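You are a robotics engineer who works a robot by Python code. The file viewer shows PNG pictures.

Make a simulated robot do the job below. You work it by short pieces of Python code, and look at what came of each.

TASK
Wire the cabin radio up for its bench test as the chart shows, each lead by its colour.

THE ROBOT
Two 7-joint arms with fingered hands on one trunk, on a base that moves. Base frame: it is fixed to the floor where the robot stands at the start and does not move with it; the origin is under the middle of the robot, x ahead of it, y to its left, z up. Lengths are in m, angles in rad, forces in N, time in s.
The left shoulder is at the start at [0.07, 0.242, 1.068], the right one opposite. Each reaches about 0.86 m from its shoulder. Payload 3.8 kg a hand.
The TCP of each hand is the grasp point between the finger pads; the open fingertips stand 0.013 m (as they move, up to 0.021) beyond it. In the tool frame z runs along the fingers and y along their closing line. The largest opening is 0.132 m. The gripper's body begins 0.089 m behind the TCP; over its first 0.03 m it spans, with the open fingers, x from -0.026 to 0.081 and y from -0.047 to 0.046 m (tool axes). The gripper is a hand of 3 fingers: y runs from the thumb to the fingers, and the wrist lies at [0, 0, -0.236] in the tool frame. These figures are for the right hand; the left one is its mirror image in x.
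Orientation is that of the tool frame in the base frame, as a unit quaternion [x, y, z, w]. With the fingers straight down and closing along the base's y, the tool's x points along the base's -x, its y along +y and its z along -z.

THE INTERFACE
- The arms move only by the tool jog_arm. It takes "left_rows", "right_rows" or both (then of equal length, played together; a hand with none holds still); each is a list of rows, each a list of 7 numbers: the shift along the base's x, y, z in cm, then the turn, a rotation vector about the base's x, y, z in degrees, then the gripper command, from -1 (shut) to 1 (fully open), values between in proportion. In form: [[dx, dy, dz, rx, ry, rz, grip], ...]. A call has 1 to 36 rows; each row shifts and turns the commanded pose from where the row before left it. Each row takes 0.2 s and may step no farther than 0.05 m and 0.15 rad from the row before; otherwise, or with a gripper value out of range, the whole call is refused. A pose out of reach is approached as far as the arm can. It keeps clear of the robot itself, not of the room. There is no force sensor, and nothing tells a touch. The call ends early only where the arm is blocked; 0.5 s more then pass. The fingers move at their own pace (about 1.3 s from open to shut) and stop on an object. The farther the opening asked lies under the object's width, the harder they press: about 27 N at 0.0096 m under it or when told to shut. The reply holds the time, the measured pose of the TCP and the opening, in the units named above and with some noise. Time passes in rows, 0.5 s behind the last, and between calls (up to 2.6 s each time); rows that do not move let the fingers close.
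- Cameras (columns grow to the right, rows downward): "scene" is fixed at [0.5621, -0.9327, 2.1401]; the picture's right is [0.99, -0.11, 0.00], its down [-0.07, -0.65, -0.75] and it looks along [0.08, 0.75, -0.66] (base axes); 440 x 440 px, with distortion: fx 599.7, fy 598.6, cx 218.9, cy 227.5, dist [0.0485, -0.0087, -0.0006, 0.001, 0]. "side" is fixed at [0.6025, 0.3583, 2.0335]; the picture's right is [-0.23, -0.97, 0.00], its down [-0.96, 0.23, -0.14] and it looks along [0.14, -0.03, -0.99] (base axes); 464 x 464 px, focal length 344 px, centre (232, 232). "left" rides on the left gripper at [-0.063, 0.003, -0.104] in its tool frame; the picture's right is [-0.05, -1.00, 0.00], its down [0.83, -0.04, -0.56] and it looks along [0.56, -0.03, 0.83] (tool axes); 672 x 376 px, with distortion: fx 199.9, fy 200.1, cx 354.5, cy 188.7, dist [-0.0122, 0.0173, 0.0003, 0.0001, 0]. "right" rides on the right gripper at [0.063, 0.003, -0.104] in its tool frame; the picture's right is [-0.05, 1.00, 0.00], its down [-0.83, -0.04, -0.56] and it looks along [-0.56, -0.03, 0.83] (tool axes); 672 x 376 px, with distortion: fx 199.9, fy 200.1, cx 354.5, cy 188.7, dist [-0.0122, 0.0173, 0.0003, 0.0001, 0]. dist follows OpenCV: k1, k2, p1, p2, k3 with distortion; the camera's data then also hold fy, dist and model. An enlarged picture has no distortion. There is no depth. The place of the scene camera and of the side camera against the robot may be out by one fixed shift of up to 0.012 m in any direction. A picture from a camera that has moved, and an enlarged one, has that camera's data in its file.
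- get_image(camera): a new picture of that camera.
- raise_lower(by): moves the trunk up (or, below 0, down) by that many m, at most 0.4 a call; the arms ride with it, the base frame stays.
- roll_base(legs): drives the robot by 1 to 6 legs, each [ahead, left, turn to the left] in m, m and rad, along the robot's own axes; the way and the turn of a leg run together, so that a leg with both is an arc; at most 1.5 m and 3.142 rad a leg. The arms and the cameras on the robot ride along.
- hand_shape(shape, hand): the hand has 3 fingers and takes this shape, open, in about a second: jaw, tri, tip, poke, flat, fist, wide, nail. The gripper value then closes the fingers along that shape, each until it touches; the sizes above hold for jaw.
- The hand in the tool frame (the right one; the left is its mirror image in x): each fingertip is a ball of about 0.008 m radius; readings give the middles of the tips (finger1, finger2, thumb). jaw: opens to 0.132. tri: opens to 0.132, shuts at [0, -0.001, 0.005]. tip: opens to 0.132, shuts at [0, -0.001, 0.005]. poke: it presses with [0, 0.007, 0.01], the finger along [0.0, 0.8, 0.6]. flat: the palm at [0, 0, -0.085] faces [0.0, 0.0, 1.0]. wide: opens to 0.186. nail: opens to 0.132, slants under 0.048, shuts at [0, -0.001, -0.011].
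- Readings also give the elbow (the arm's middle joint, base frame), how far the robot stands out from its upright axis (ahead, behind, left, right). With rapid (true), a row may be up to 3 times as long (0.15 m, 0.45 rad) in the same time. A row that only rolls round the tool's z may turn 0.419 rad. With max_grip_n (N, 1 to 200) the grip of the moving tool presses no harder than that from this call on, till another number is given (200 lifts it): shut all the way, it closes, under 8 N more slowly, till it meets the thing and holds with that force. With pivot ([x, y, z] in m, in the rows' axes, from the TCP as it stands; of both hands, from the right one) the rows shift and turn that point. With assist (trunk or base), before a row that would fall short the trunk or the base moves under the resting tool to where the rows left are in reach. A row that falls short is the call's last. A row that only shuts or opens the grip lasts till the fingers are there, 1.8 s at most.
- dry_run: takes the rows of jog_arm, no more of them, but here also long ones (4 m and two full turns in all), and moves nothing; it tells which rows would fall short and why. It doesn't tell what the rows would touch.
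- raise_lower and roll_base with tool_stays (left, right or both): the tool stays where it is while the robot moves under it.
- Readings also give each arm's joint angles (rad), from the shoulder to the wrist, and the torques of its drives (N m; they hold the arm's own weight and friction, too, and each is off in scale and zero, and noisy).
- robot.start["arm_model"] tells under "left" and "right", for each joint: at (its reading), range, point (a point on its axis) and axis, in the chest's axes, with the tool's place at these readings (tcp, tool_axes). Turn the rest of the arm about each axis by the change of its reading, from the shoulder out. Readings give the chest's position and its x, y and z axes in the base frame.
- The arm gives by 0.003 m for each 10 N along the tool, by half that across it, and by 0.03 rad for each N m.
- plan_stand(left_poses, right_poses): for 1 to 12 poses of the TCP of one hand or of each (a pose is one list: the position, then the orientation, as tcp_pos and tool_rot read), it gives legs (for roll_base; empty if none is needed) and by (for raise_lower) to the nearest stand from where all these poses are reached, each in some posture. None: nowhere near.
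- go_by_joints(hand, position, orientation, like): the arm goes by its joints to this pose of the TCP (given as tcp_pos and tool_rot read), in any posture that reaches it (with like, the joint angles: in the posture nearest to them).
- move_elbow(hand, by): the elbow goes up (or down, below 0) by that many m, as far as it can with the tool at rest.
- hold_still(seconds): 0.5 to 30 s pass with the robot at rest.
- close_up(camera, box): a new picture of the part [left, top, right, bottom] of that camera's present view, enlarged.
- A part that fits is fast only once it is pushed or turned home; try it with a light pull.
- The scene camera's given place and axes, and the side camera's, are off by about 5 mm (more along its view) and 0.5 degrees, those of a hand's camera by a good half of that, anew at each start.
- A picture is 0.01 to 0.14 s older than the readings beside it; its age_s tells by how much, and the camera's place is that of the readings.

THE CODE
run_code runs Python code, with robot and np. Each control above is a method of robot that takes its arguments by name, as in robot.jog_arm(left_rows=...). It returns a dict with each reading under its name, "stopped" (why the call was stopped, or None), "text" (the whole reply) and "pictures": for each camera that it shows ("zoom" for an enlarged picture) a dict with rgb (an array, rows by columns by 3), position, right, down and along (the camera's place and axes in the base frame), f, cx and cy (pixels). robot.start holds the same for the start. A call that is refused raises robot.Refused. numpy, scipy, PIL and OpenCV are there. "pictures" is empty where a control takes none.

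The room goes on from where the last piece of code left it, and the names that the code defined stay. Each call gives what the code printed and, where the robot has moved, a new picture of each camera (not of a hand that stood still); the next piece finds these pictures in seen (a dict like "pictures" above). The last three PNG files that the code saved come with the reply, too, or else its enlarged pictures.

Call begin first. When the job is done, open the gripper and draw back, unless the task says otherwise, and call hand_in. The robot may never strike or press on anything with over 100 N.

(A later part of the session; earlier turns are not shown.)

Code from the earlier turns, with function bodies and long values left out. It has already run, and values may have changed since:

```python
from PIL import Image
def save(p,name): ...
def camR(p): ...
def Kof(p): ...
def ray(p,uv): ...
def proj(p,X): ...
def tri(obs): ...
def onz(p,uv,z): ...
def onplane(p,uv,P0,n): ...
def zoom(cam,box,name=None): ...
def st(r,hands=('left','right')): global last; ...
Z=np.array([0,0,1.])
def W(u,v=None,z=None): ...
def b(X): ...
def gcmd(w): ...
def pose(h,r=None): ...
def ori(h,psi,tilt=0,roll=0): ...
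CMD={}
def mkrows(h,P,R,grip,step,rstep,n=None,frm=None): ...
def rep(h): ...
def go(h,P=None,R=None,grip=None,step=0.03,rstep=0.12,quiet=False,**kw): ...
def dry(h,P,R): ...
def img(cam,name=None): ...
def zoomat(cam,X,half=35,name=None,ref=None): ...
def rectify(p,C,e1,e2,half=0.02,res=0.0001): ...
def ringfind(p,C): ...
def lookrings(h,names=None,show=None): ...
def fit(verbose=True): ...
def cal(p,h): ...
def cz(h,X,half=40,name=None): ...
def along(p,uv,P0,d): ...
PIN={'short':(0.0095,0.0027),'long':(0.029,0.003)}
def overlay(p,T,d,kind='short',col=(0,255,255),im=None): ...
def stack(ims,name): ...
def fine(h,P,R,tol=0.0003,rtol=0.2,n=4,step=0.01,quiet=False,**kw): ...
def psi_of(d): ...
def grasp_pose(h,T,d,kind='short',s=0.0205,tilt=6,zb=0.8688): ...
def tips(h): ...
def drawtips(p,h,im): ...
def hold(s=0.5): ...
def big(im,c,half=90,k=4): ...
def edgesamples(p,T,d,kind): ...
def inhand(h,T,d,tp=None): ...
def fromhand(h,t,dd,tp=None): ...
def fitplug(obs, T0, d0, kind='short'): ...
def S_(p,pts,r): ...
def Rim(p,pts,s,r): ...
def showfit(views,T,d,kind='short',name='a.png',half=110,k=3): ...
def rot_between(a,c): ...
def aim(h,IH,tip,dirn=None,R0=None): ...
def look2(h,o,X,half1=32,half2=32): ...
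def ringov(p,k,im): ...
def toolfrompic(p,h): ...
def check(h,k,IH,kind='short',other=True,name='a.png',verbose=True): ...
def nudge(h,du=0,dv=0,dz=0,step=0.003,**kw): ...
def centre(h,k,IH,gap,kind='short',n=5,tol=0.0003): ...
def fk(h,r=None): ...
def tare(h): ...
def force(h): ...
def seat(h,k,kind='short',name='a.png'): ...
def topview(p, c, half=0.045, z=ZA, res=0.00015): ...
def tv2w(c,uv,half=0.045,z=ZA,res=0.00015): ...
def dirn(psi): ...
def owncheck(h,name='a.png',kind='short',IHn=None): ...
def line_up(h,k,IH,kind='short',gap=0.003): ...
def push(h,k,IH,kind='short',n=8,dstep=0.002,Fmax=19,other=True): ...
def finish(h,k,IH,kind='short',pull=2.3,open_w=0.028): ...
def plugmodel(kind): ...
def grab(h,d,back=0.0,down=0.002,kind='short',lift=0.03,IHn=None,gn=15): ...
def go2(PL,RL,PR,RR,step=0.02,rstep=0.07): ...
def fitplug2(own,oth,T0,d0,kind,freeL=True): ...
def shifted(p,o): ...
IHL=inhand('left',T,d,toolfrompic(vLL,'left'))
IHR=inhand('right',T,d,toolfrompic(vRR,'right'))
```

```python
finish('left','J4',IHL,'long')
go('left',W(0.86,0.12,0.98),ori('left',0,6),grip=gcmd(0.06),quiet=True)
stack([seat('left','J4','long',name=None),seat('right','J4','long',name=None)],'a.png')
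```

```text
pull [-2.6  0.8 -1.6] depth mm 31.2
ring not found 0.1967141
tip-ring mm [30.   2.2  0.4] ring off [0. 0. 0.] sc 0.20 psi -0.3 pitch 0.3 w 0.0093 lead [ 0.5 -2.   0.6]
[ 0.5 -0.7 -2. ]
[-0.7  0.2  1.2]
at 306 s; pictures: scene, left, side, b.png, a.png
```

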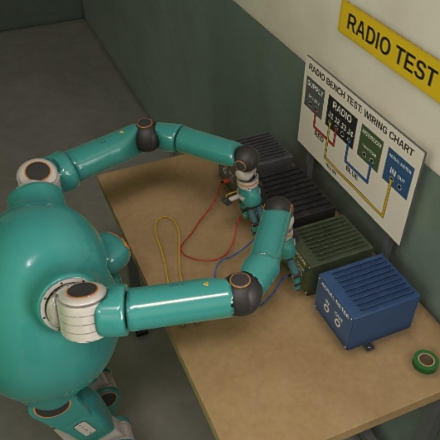

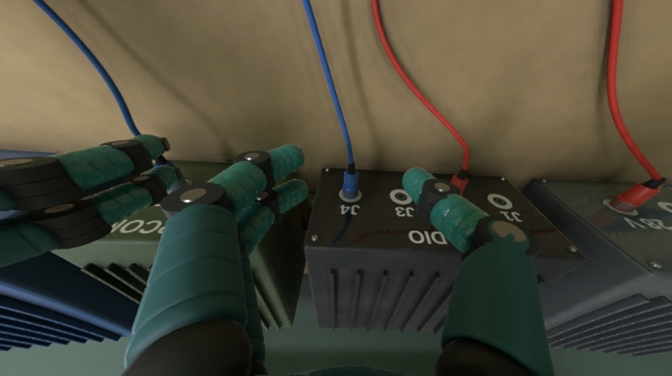

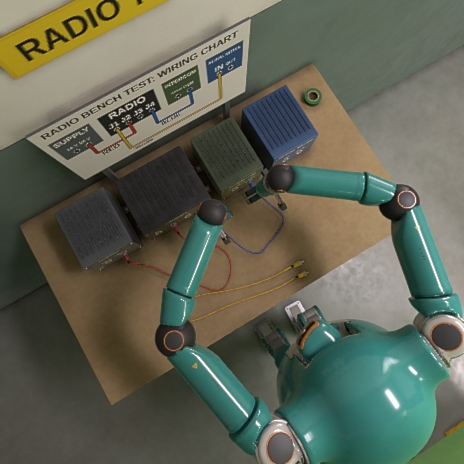

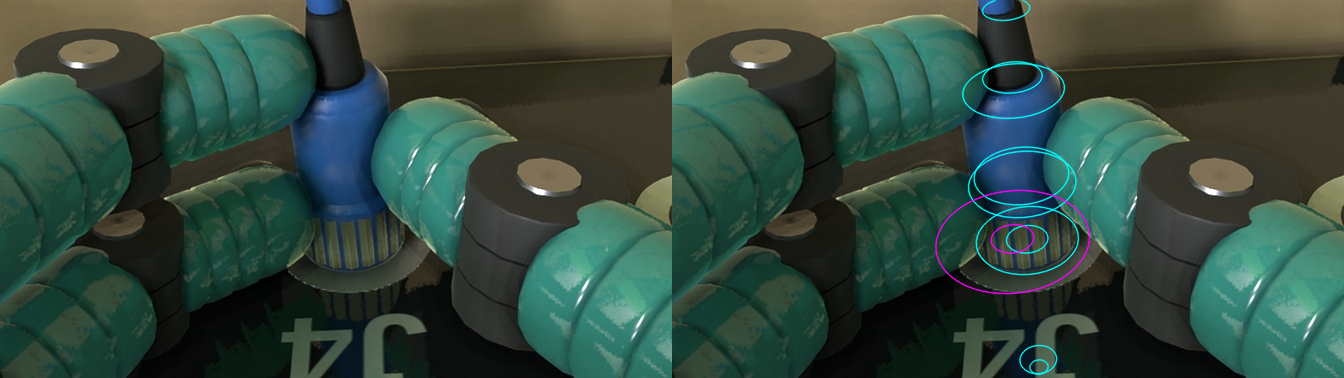

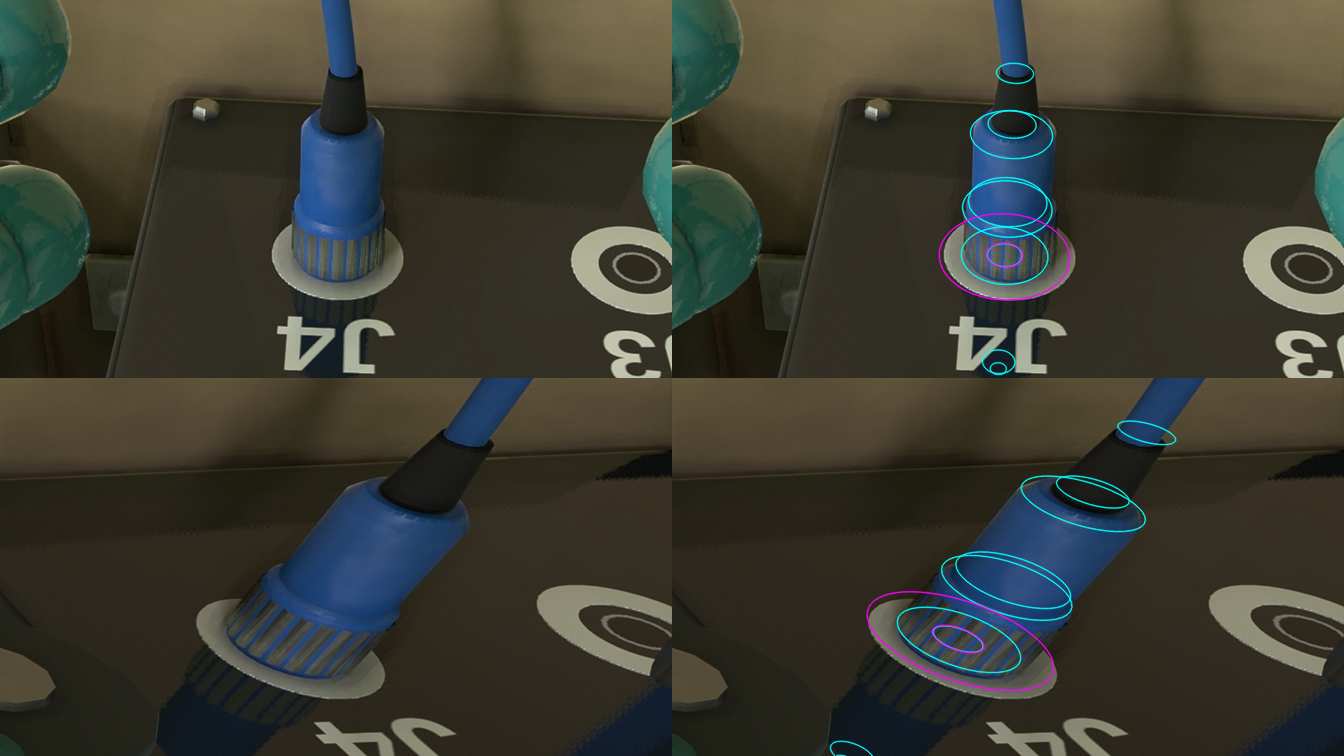

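```python
go2(W(0.78,0.28,1.05),ori('left',0,6),W(0.78,-0.15,1.05),ori('right',0,6),step=0.03)
r=st(robot.roll_base(legs=[[-0.08,0,0]]));CMD.clear();print(r['robot x, y, heading'],r['stopped'])
go('right',W(0.62,-0.10,1.0),ori('right',-45,6),grip=gcmd(0.07),quiet=True)
za=cz('right',W(0.588,-0.055,0.868),50)
go('right',W(0.588,-0.065,0.95),ori('right',-97,6))
zb=cz('right',W(0.588,-0.055,0.868),55)
c0=(0.588,-0.055);Image.fromarray(np.concatenate([topview(p,c0,z=0.867) for p in (za,zb)],1)).save('a.png')
zs=zoom('side',[160,210,330,380],'b.png')
```

```text
left at [0.7831 0.2805 1.0509] w=0.0592 q=[1.693, 1.223, -1.206, 1.702, 1.693, -1.602, -0.705] err=[3.0925 0.502  0.9   ] mm rot=[ 0.0948 -0.162   0.0147]
right at [ 0.7829 -0.1493  1.0498] w=0.1002 q=[1.717, 1.07, -1.185, 1.693, 1.667, -1.63, -0.565] err=[ 2.928  0.657 -0.2  ] mm rot=[ 0.077  -0.1592  0.3539]
[0.1789, 0.0872, 0.311] None
right at [ 0.5882 -0.066   0.9507] w=0.0693 q=[1.684, 0.859, -1.339, 1.972, 1.63, -1.59, 1.593] err=[ 0.1692 -1.0216  0.7   ] mm rot=[-0.1727  0.0875 -0.2616]
at 313 s; pictures: scene, right, left, side, a.png, b.png
```

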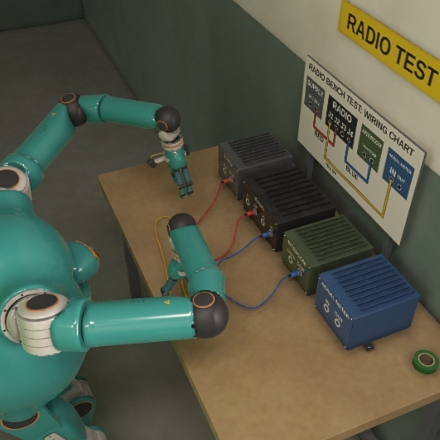

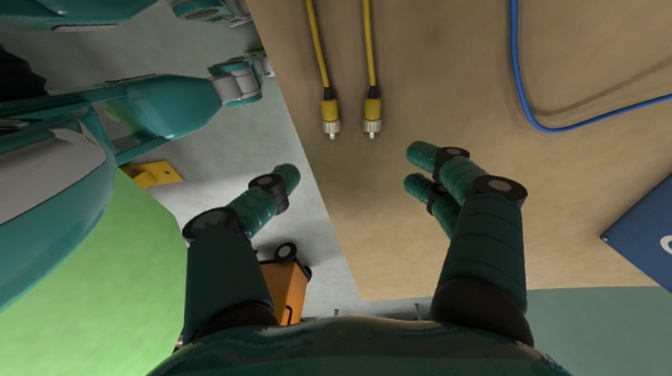

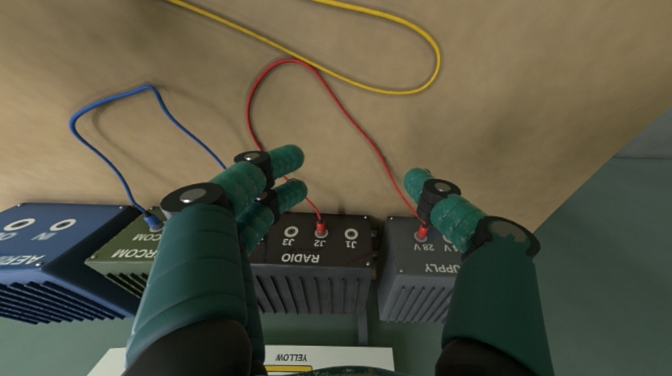

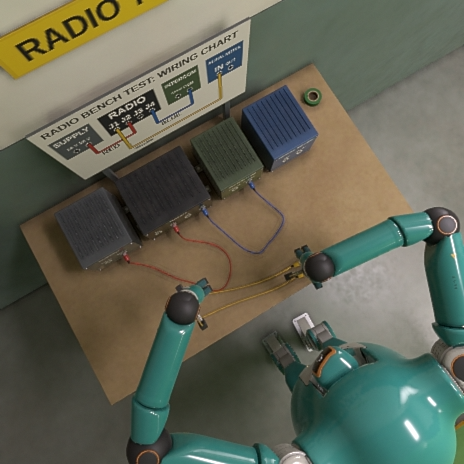

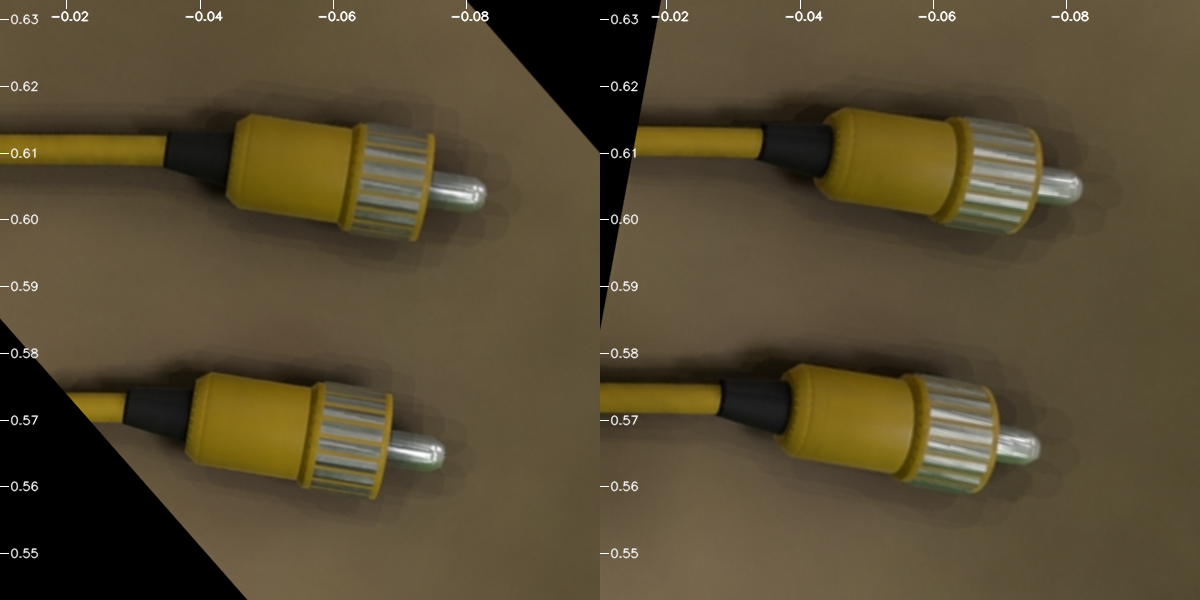

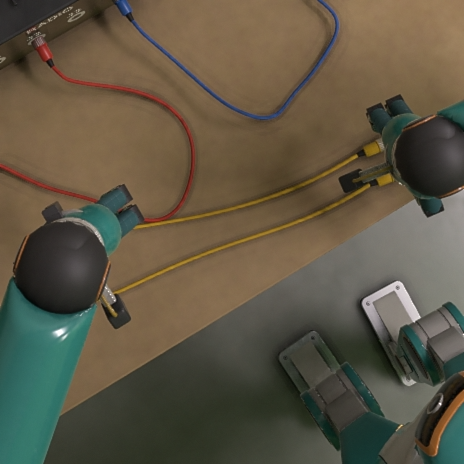

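```python
T=tv2w(c0,(443,452),z=0.867);Bq=tv2w(c0,(122,403),z=0.867);d=(T-Bq)/np.linalg.norm(T-Bq);print(b(T),psi_of(d),np.linalg.norm(T-Bq))
P,R=grasp_pose('right',T,d,'short',s=0.0200,zb=0.8708)
go('right',P+Z*0.025,R,grip=gcmd(0.024),quiet=True);go('right',quiet=True);tare('right')
go('right',P+Z*0.002,R,step=0.006);print(force('right'))
IHnom=inhand('right',T,d,(P,R))
p=owncheck('right',IHn=IHnom)
```

```text
[ 0.5651 -0.0765  0.867 ] -98.67908692500161 0.048707750923235996
right at [ 0.5714 -0.0461  0.8796] w=0.0245 q=[1.576, 0.759, -1.417, 1.974, 1.473, -1.506, 1.7] err=[1.2976 1.1952 2.1257] mm rot=[0.0763 0.0458 0.1104]
[ 0.1  0.3 -0.9]
at 316 s; pictures: scene, right, side, a.png
```

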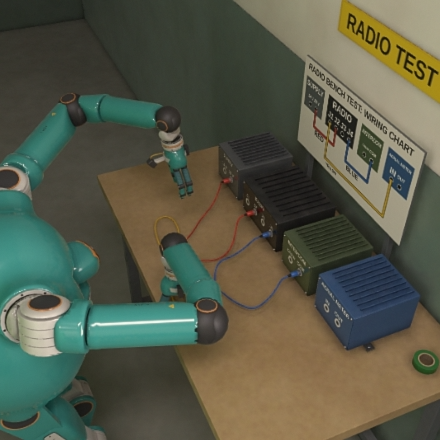

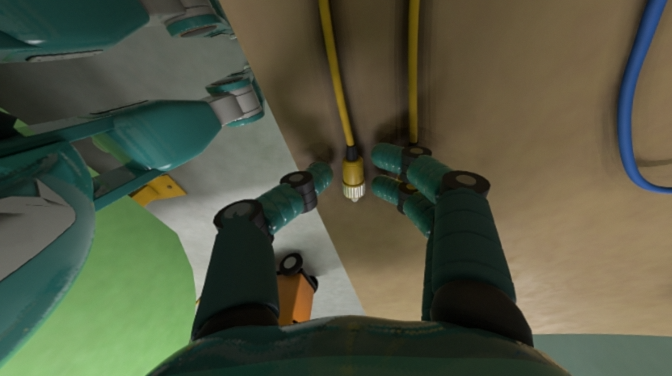

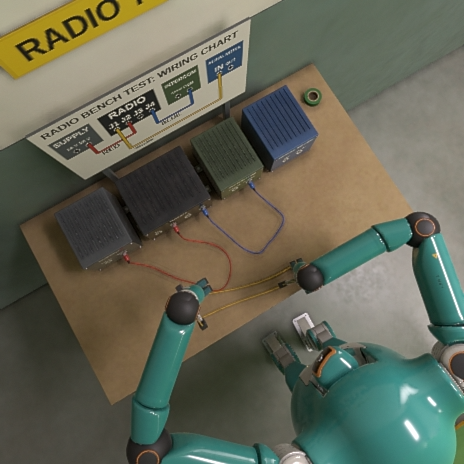

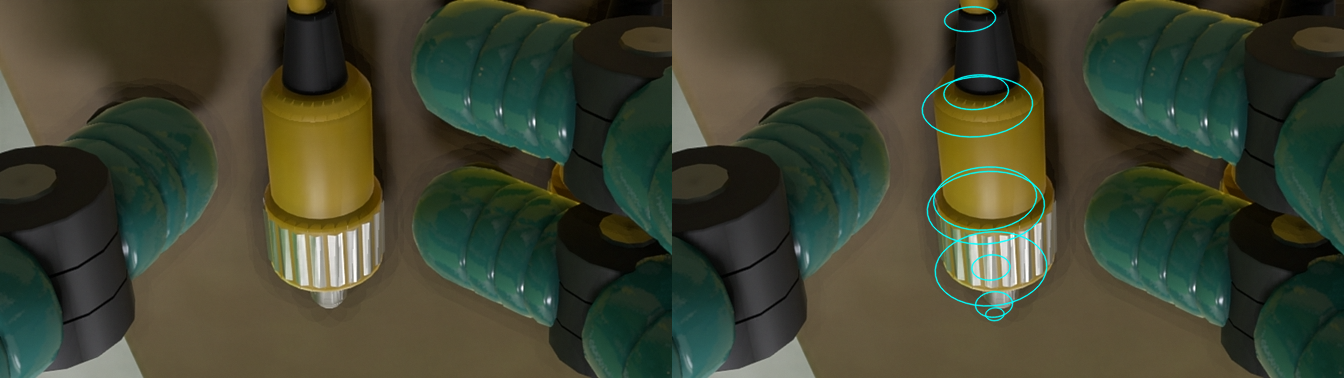

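```python
grab('right',d,0.0,0.0025,'short',0.03,IHnom)
```

```text
[-0.  -0.1 -1.7] [ 0.5711 -0.046   0.8758]
[-0.  -0.3 -1.5] [[0.0123, 0.0112, 0.0051], [-0.0121, 0.0127, 0.0053], [-0.0005, -0.013, 0.0036]]
right at [ 0.5705 -0.0471  0.9059] w=0.0096 q=[1.611, 0.784, -1.379, 1.993, 1.529, -1.543, 1.698] err=[0.4298 0.1057 0.9257] mm rot=[0.0763 0.0458 0.1104]
at 321 s; pictures: scene, right, side, a.png, b.png
```

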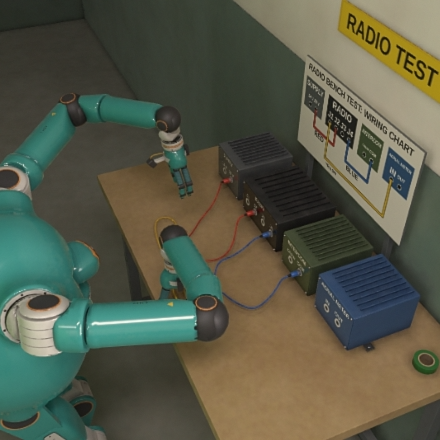

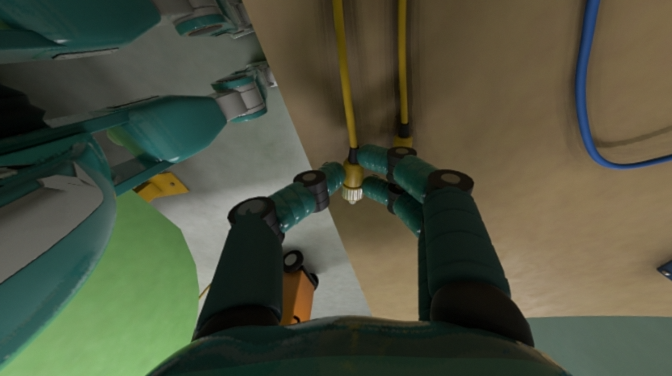

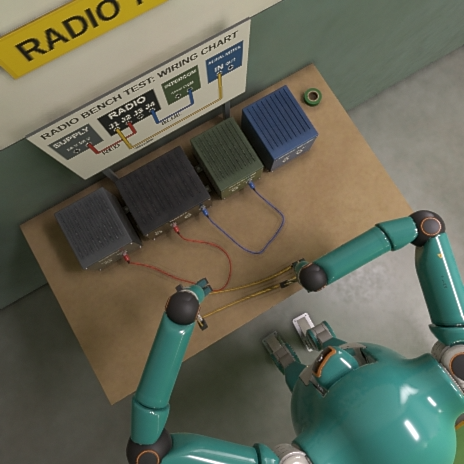

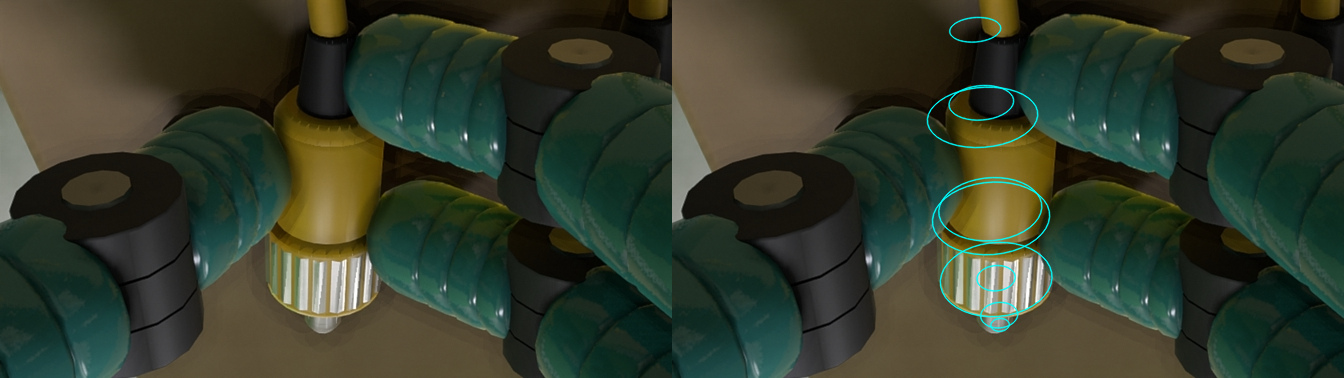

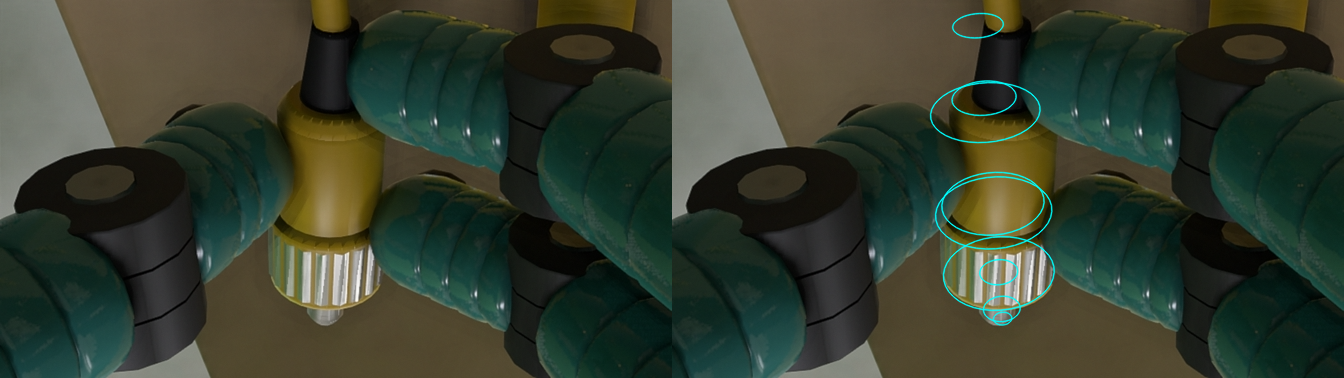

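```python
go('right',W(0.57,-0.29,0.905),ori('right',-92,6),step=0.012)
go('left',W(0.62,0.05,1.0),ori('left',-60,6),grip=gcmd(0.07))
pl=cal(img('left'),'left')
```

```text
right at [ 0.5711 -0.2891  0.9058] w=0.0096 q=[1.429, 1.497, -1.393, 2.164, 1.513, -1.374, 1.035] err=[1.0942 0.8877 0.8   ] mm rot=[ 0.1714 -0.1108  0.0541]
left at [0.6214 0.05   0.9998] w=0.0693 q=[1.721, 0.747, -1.21, 1.827, 1.63, -1.529, -1.169] err=[ 1.3824 -0.041  -0.2   ] mm rot=[0.1434 0.0011 0.0086]
at 328 s; pictures: scene, right, left, side
```

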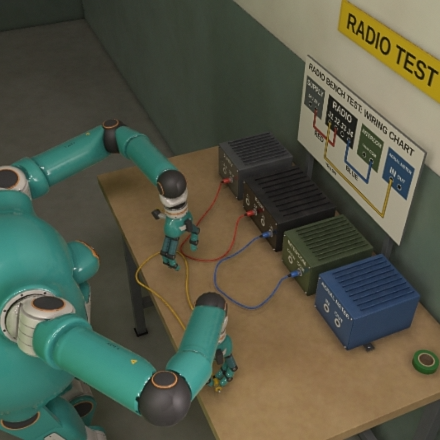

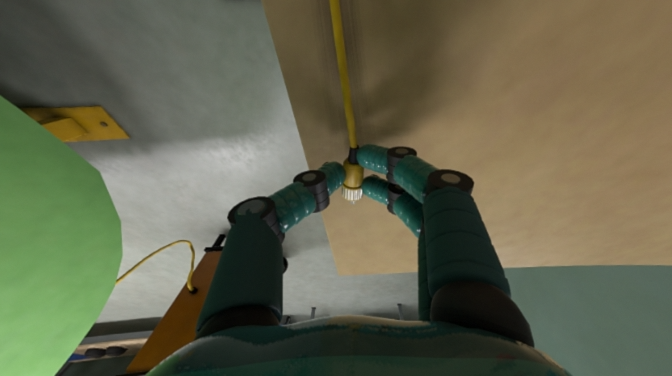

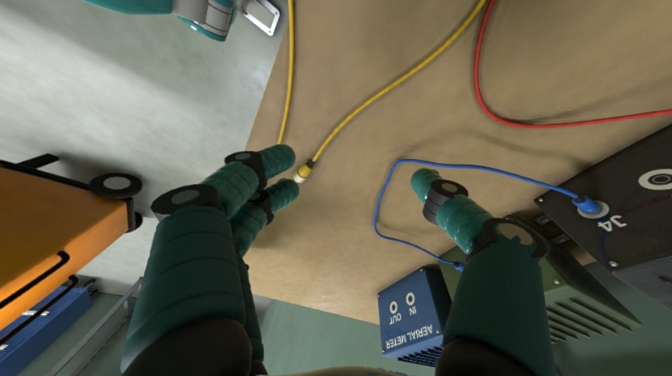

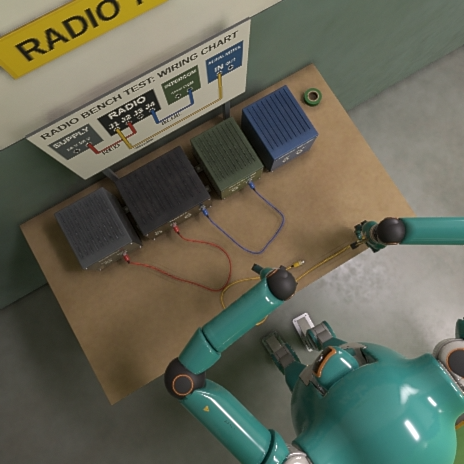

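```python
go('left',W(0.607,-0.065,0.945),ori('left',-98,6),grip=gcmd(0.05))
zb=cz('left',W(0.607,-0.058,0.867),50)
c0=(0.607,-0.058);Image.fromarray(topview(zb,c0,z=0.867)).save('a.png')
```

```text
left at [ 0.6092 -0.0653  0.9445] w=0.0501 q=[1.721, 0.393, -1.278, 1.536, 1.576, -1.468, -1.792] err=[ 2.1577 -0.2995 -0.5   ] mm rot=[ 0.1427 -0.0257 -0.0802]
at 329 s; pictures: scene, left, side, a.png
```

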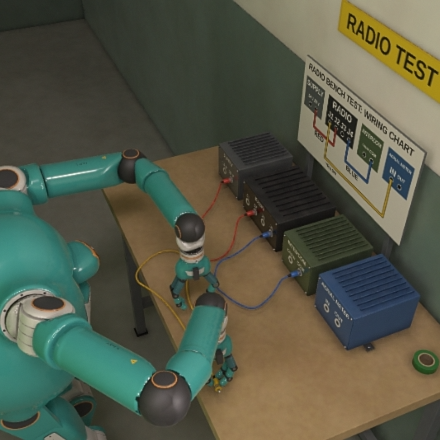

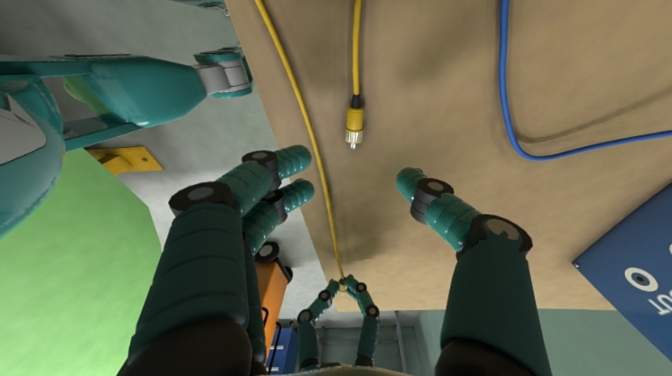

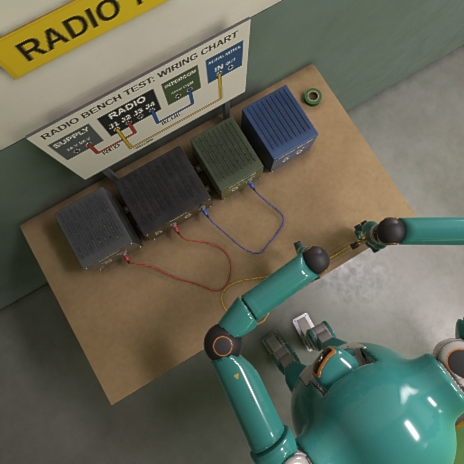

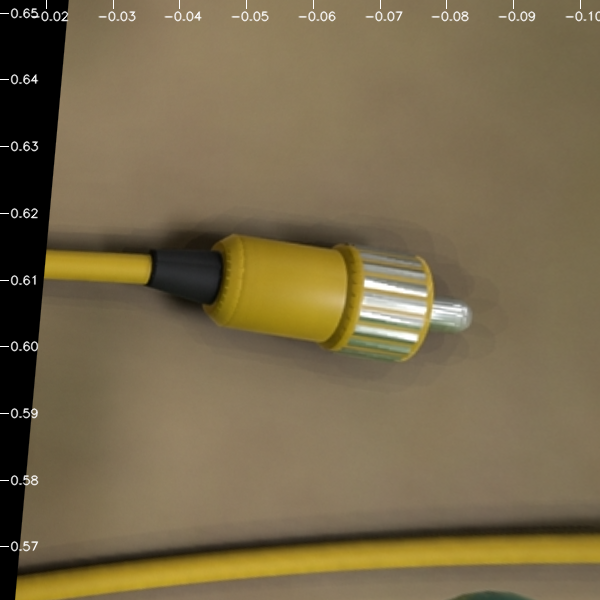

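```python
T=tv2w(c0,(472,317),z=0.867);Bq=tv2w(c0,(149,269),z=0.867);d=(T-Bq)/np.linalg.norm(T-Bq);print(b(T),psi_of(d),np.linalg.norm(T-Bq))
P,R=grasp_pose('left',T,d,'short',s=0.0205,zb=0.8708)
go('left',P+Z*0.025,R,grip=gcmd(0.024),quiet=True);go('left',quiet=True);tare('left')
go('left',P+Z*0.002,R,step=0.006);print(force('left'))
IHnomL=inhand('left',T,d,(P,R))
p=owncheck('left',IHn=IHnomL)
```

```text
[ 0.6044 -0.0839  0.867 ] -98.45268237306446 0.04898206304352645
left at [ 0.6081 -0.0525  0.8765] w=0.024 q=[1.62, 0.393, -1.365, 1.539, 1.485, -1.365, -1.813] err=[-0.2554  1.4613 -0.9743] mm rot=[ 0.1388 -0.0428  0.0499]
[ 0.3 -0.3 -0.9]
at 332 s; pictures: scene, left, side, a.png
```

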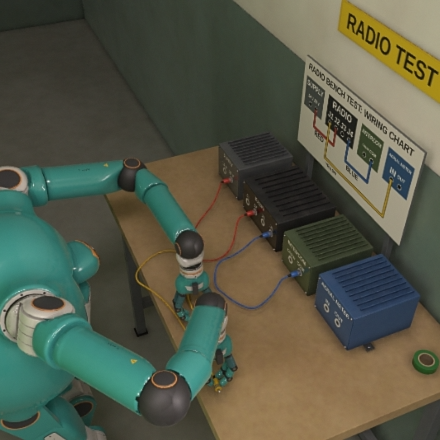

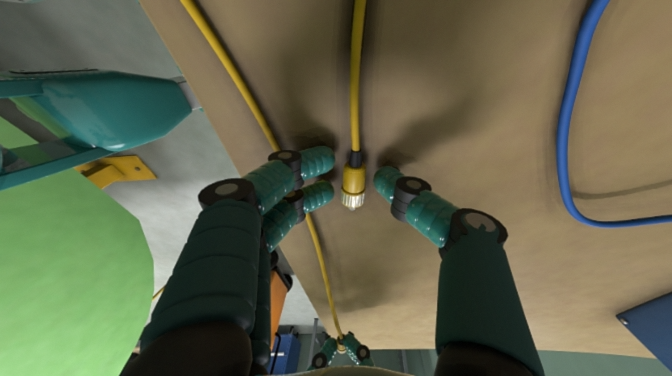

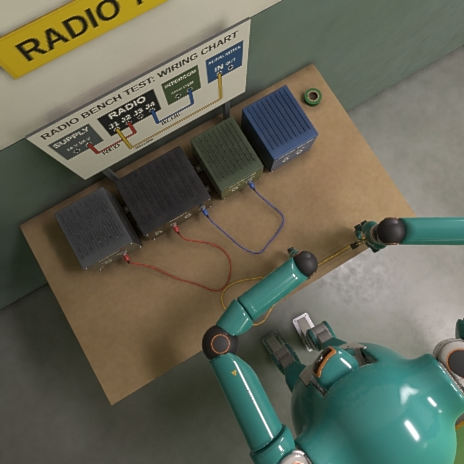

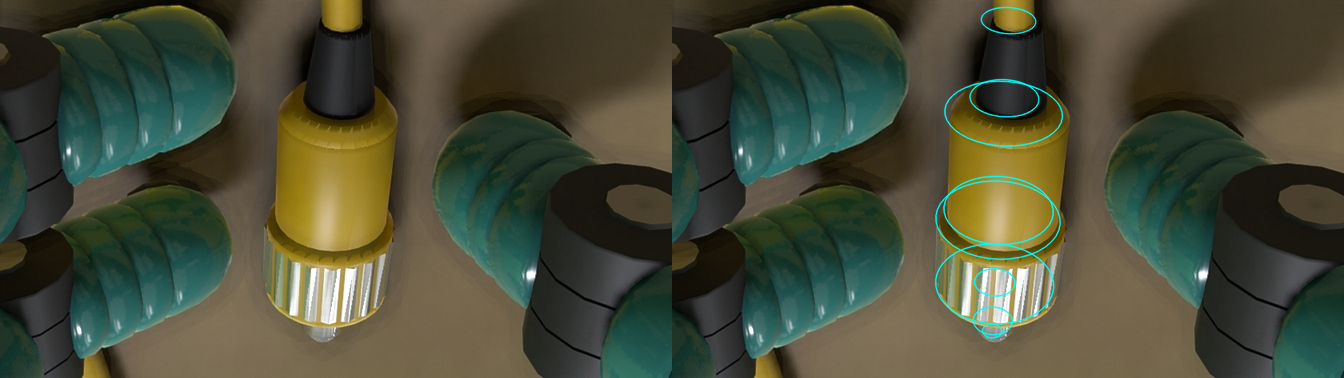

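```python
grab('left',d,-0.0015,0.0018,'short',0.03,IHnomL)
```

```text
[-0.3  0.  -2.2] [ 0.6079 -0.0539  0.8753]
[ 0.7 -0.3 -2.4] [[-0.0124, 0.0136, 0.0055], [0.0119, 0.0155, 0.0053], [-0.0004, -0.0112, 0.0028]]
left at [ 0.6103 -0.0541  0.9046] w=0.0116 q=[1.656, 0.403, -1.328, 1.553, 1.522, -1.405, -1.806] err=[ 2.1741  1.3049 -1.0743] mm rot=[ 0.0437 -0.0952  0.2151]
at 336 s; pictures: scene, left, side, a.png, b.png
```

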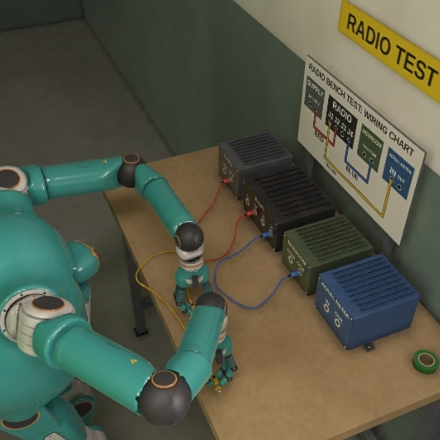

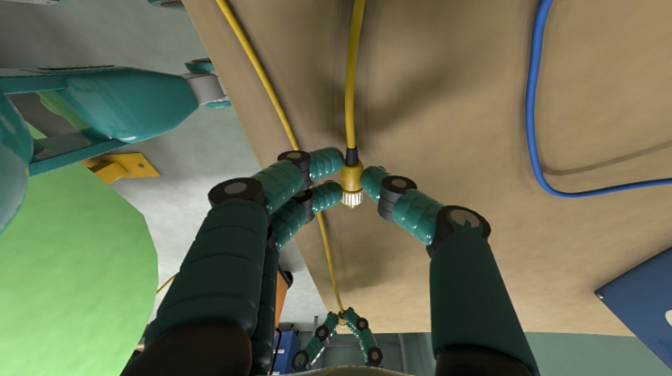

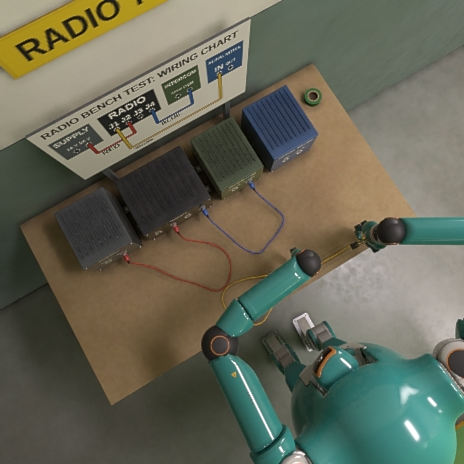

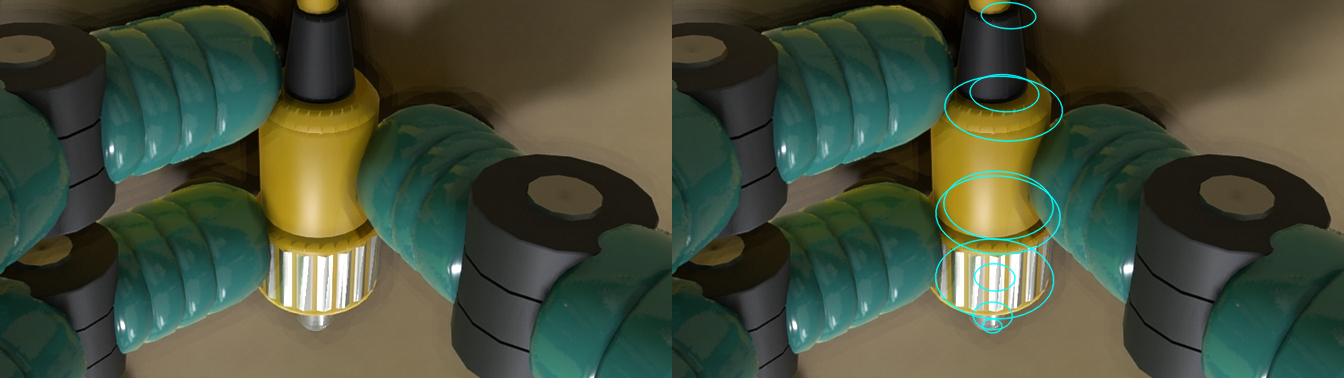

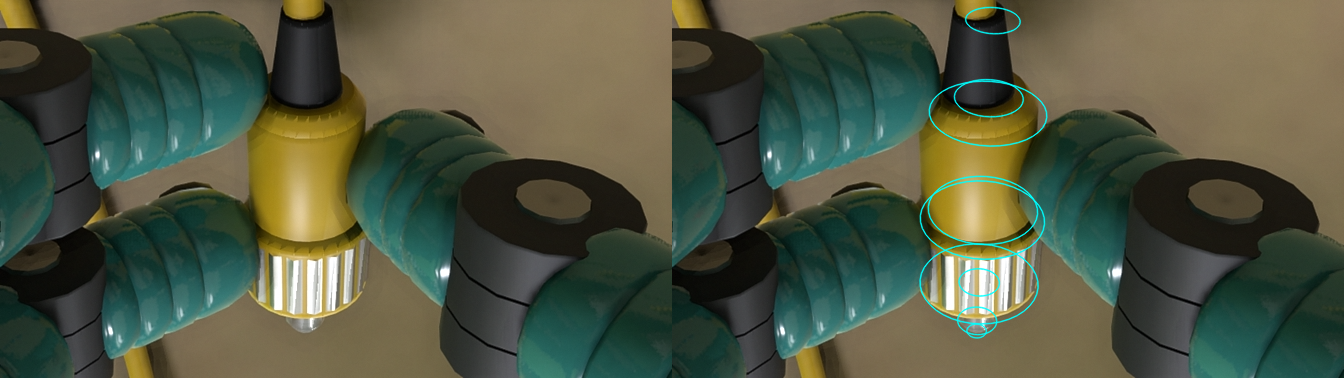

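```python
go2(W(0.63,0.03,1.02),ori('left',-65,6),W(0.61,-0.27,1.02),ori('right',-60,6),step=0.015,rstep=0.06)
go2(W(0.70,0.20,1.12),ori('left',-5,6),W(0.70,-0.22,1.12),ori('right',5,6),step=0.015,rstep=0.06)
```

```text
left at [0.6307 0.0317 1.0193] w=0.0116 q=[1.766, 0.696, -1.199, 1.737, 1.669, -1.552, -1.281] err=[ 0.7256  1.7045 -0.7   ] mm rot=[ 0.0844 -0.0891  0.0239]
right at [ 0.61   -0.2696  1.0203] w=0.0095 q=[1.621, 1.473, -1.241, 2.058, 1.703, -1.588, 0.433] err=[-0.0384  0.4033  0.3   ] mm rot=[-0.1951  0.1183 -0.1541]
left at [0.6998 0.2005 1.1198] w=0.0115 q=[1.855, 1.04, -1.173, 1.599, 1.759, -1.73, -0.656] err=[-0.235   0.4542 -0.2   ] mm rot=[ 0.2389 -0.0489  0.3959]
right at [ 0.6997 -0.2194  1.1225] w=0.0095 q=[1.789, 1.218, -1.143, 1.613, 1.765, -1.742, -0.834] err=[-0.2785  0.6369  2.5   ] mm rot=[-0.2671 -0.0505  0.1282]
at 343 s; pictures: scene, right, left, side
```

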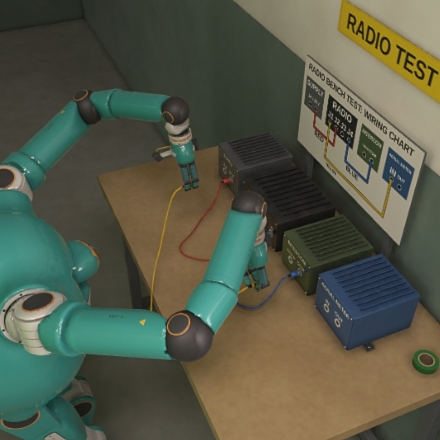

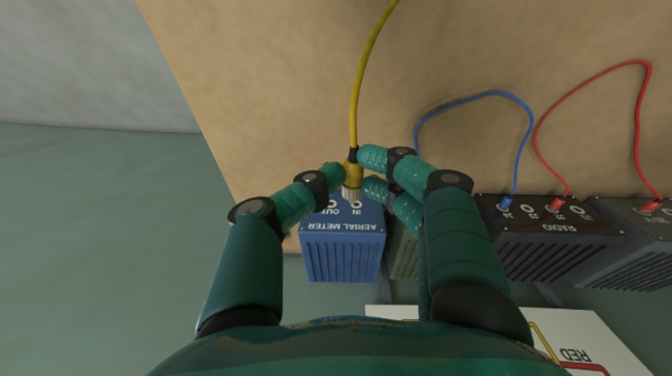

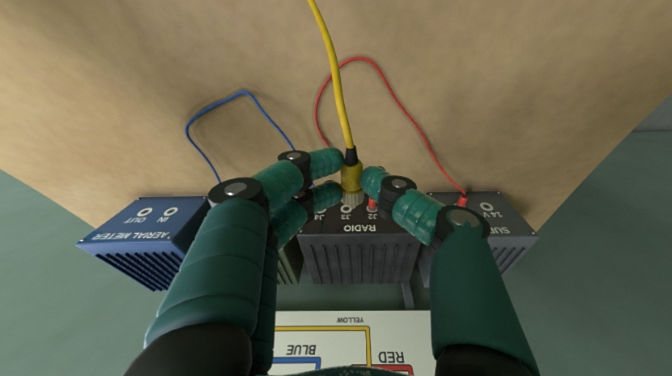

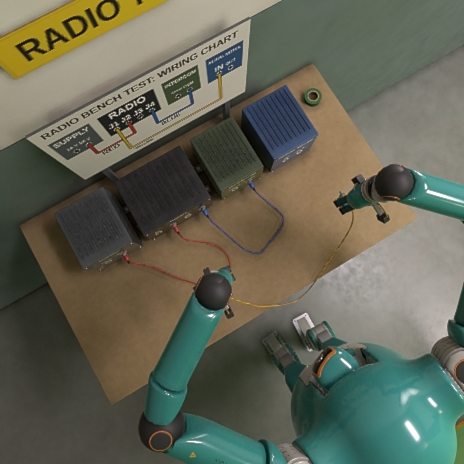

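```python
r=st(robot.roll_base(legs=[[0.085,0,-0.006]]));CMD.clear();print(r['robot x, y, heading'],r['stopped'])
go2(W(0.80,0.09,1.09),ori('left',-25,6),W(0.83,-0.15,1.11),ori('right',55,6),step=0.015,rstep=0.07);hold()
PR=pose('right')[0];vRR=cz('right',PR+dirn(55)*0.004-Z*0.008,33);vLR=cz('left',PR+dirn(55)*0.015-Z*0.008,32)
go2(W(0.83,0.09,1.11),ori('left',-55,6),W(0.80,-0.15,1.09),ori('right',25,6),step=0.015,rstep=0.07);hold()
PL=pose('left')[0];vLL=cz('left',PL+dirn(-55)*0.004-Z*0.008,35);vRL=cz('right',PL+dirn(-55)*0.015-Z*0.008,32)
stack([vLL['rgb'],vRL['rgb']],'a.png');stack([vRR['rgb'],vLR['rgb']],'b.png')
```

```text
[0.2553, 0.1124, 0.303] None
left at [0.8008 0.09   1.0913] w=0.0115 q=[1.852, 0.749, -1.176, 1.426, 1.691, -1.679, -0.911] err=[0.8439 0.0494 1.3   ] mm rot=[ 0.0628 -0.0001 -0.1939]
right at [ 0.8295 -0.1502  1.1104] w=0.0097 q=[1.784, 0.956, -1.114, 1.33, 1.731, -1.742, -1.735] err=[-0.4716 -0.1955  0.4   ] mm rot=[ 0.0385 -0.0851 -0.0257]
left at [0.8306 0.0895 1.1122] w=0.0115 q=[1.89, 0.696, -1.152, 1.213, 1.716, -1.716, -1.569] err=[ 0.5507 -0.5095  2.2   ] mm rot=[-0.0203 -0.1869  0.0209]
right at [ 0.7998 -0.1496  1.0906] w=0.0087 q=[1.77, 1.047, -1.147, 1.567, 1.724, -1.682, -1.08] err=[-0.1784  0.3634  0.6   ] mm rot=[-0.0128 -0.0307  0.3561]
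at 351 s; pictures: scene, right, left, side, a.png, b.png
```

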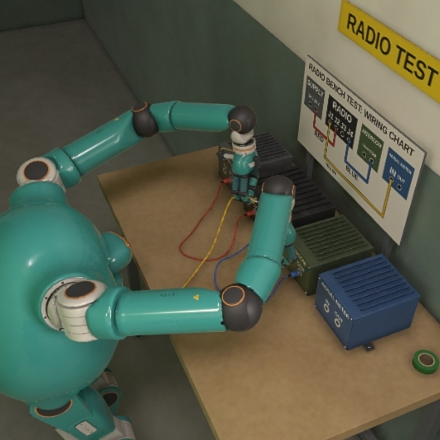

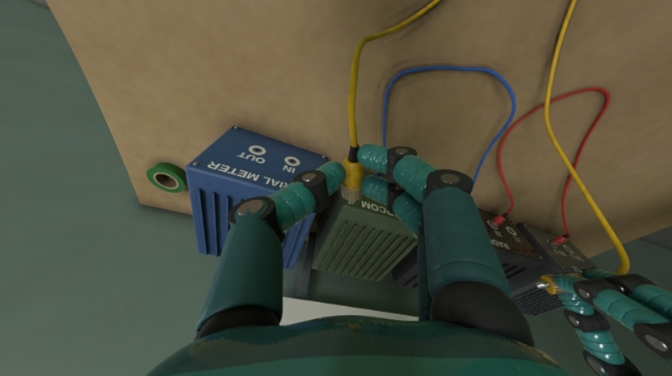

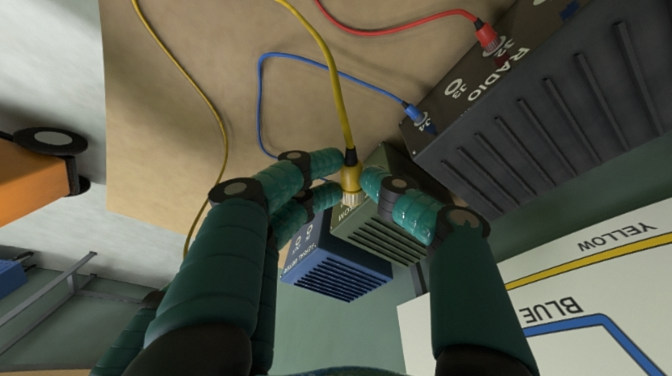

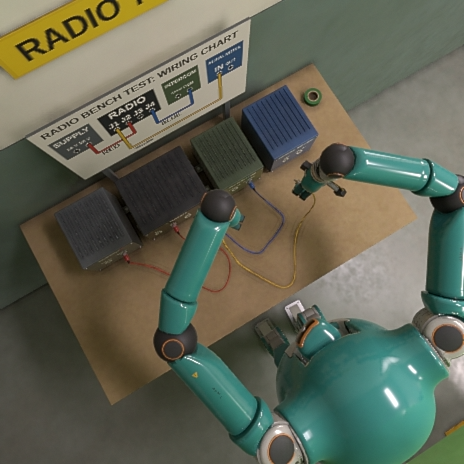

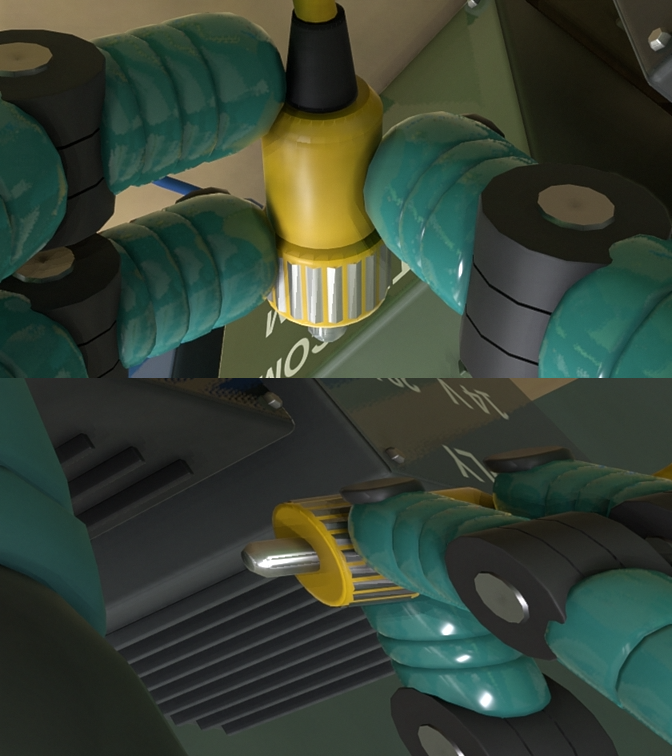

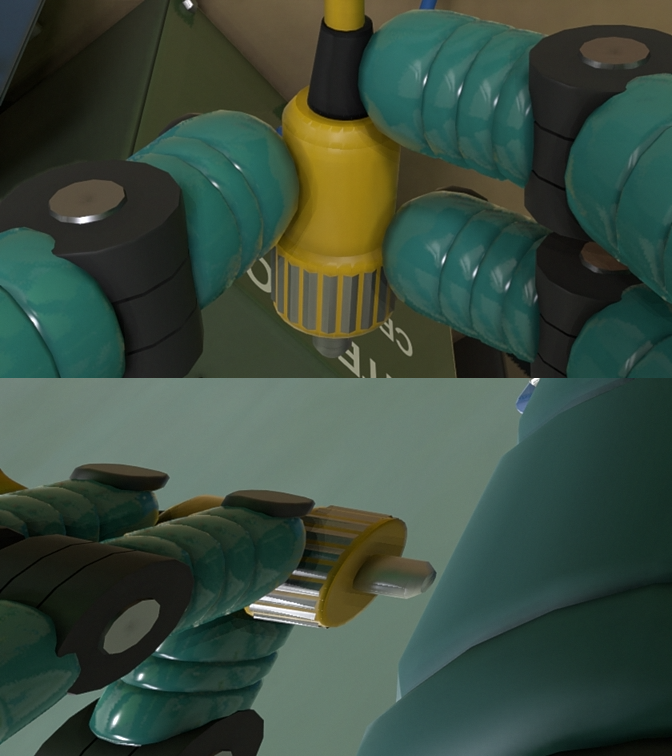

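```python
L=PIN['short'][0];rp=0.0027
own=S_(vLL,[(307,330),(347,329)],rp)+Rim(vLL,[(325,326),(278,307),(378,305)],L,0.0078)+S_(vLL,[(263,145),(382,110)],0.0069)+Rim(vLL,[(327,342)],0.0015,0.0025)+Rim(vLL,[(294,12),(343,10)],L+0.039,0.003)
oth=[(vRL,(247,181),'pt',0,0)]+S_(vRL,[(275,162),(280,197)],rp)+Rim(vRL,[(273,140),(337,228),(288,124)],L,0.0078)+S_(vRL,[(330,118),(380,221)],0.008)
T,d,o=fitplug2(own,oth,PL+dirn(-55)*0.028-Z*0.007,dirn(-50),'short',False);showfit([vLL,shifted(vRL,o)],T,d,'short','a.png')
IHL=inhand('left',T,d,toolfrompic(vLL,'left'));print(IHL)
own=S_(vRR,[(312,342),(353,344)],rp)+Rim(vRR,[(333,339),(283,318),(385,319)],L,0.0078)+S_(vRR,[(283,118),(399,160)],0.0069)+Rim(vRR,[(332,358)],0.0015,0.0025)+Rim(vRR,[(322,25)],L+0.039,0.003)
oth=[(vLR,(433,197),'pt',0,0)]+S_(vLR,[(400,180),(400,220)],rp)+Rim(vLR,[(406,147),(325,249)],L,0.0078)+S_(vLR,[(345,130),(280,242)],0.008)
T,d,o=fitplug2(own,oth,PR+dirn(55)*0.028-Z*0.007,dirn(50),'short',False);showfit([vRR,shifted(vLR,o)],T,d,'short','b.png')
IHR=inhand('right',T,d,toolfrompic(vRR,'right'));print(IHR)
```

```text
tip [0.8469 0.0659 1.1038] psi -51.5 pitch 0.9 off [0.6256 0.8885 1.6157] L 0.009203040564161062 res [ 0.  -0.1  0.1  0.3  0.  -0.1 -0.1  0.3  0.   0.1 -0.3  0.  -0.1 -0.2 -0.   0.   0.3  0.3 -0.1 -0.1]
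(array([ 0.027 , -0.0012,  0.0099]), array([ 0.9938, -0.0601,  0.0939]))
tip [ 0.8488 -0.1268  1.1024] psi 49.3 pitch 1.7 off [ 0.7566 -1.1207 -0.3971] L 0.009203191937347527 res [-0.   0.1  0.   0.1  0.3 -0.1 -0.1  0.3  0.1  0.6  0.6  0.  -0.2  0.2  0.1  0.5  0.2  0.1]
(array([-0.028 , -0.0013,  0.0099]), array([-0.9921, -0.0983,  0.0776]))
at 351 s; pictures: a.png, b.png
```

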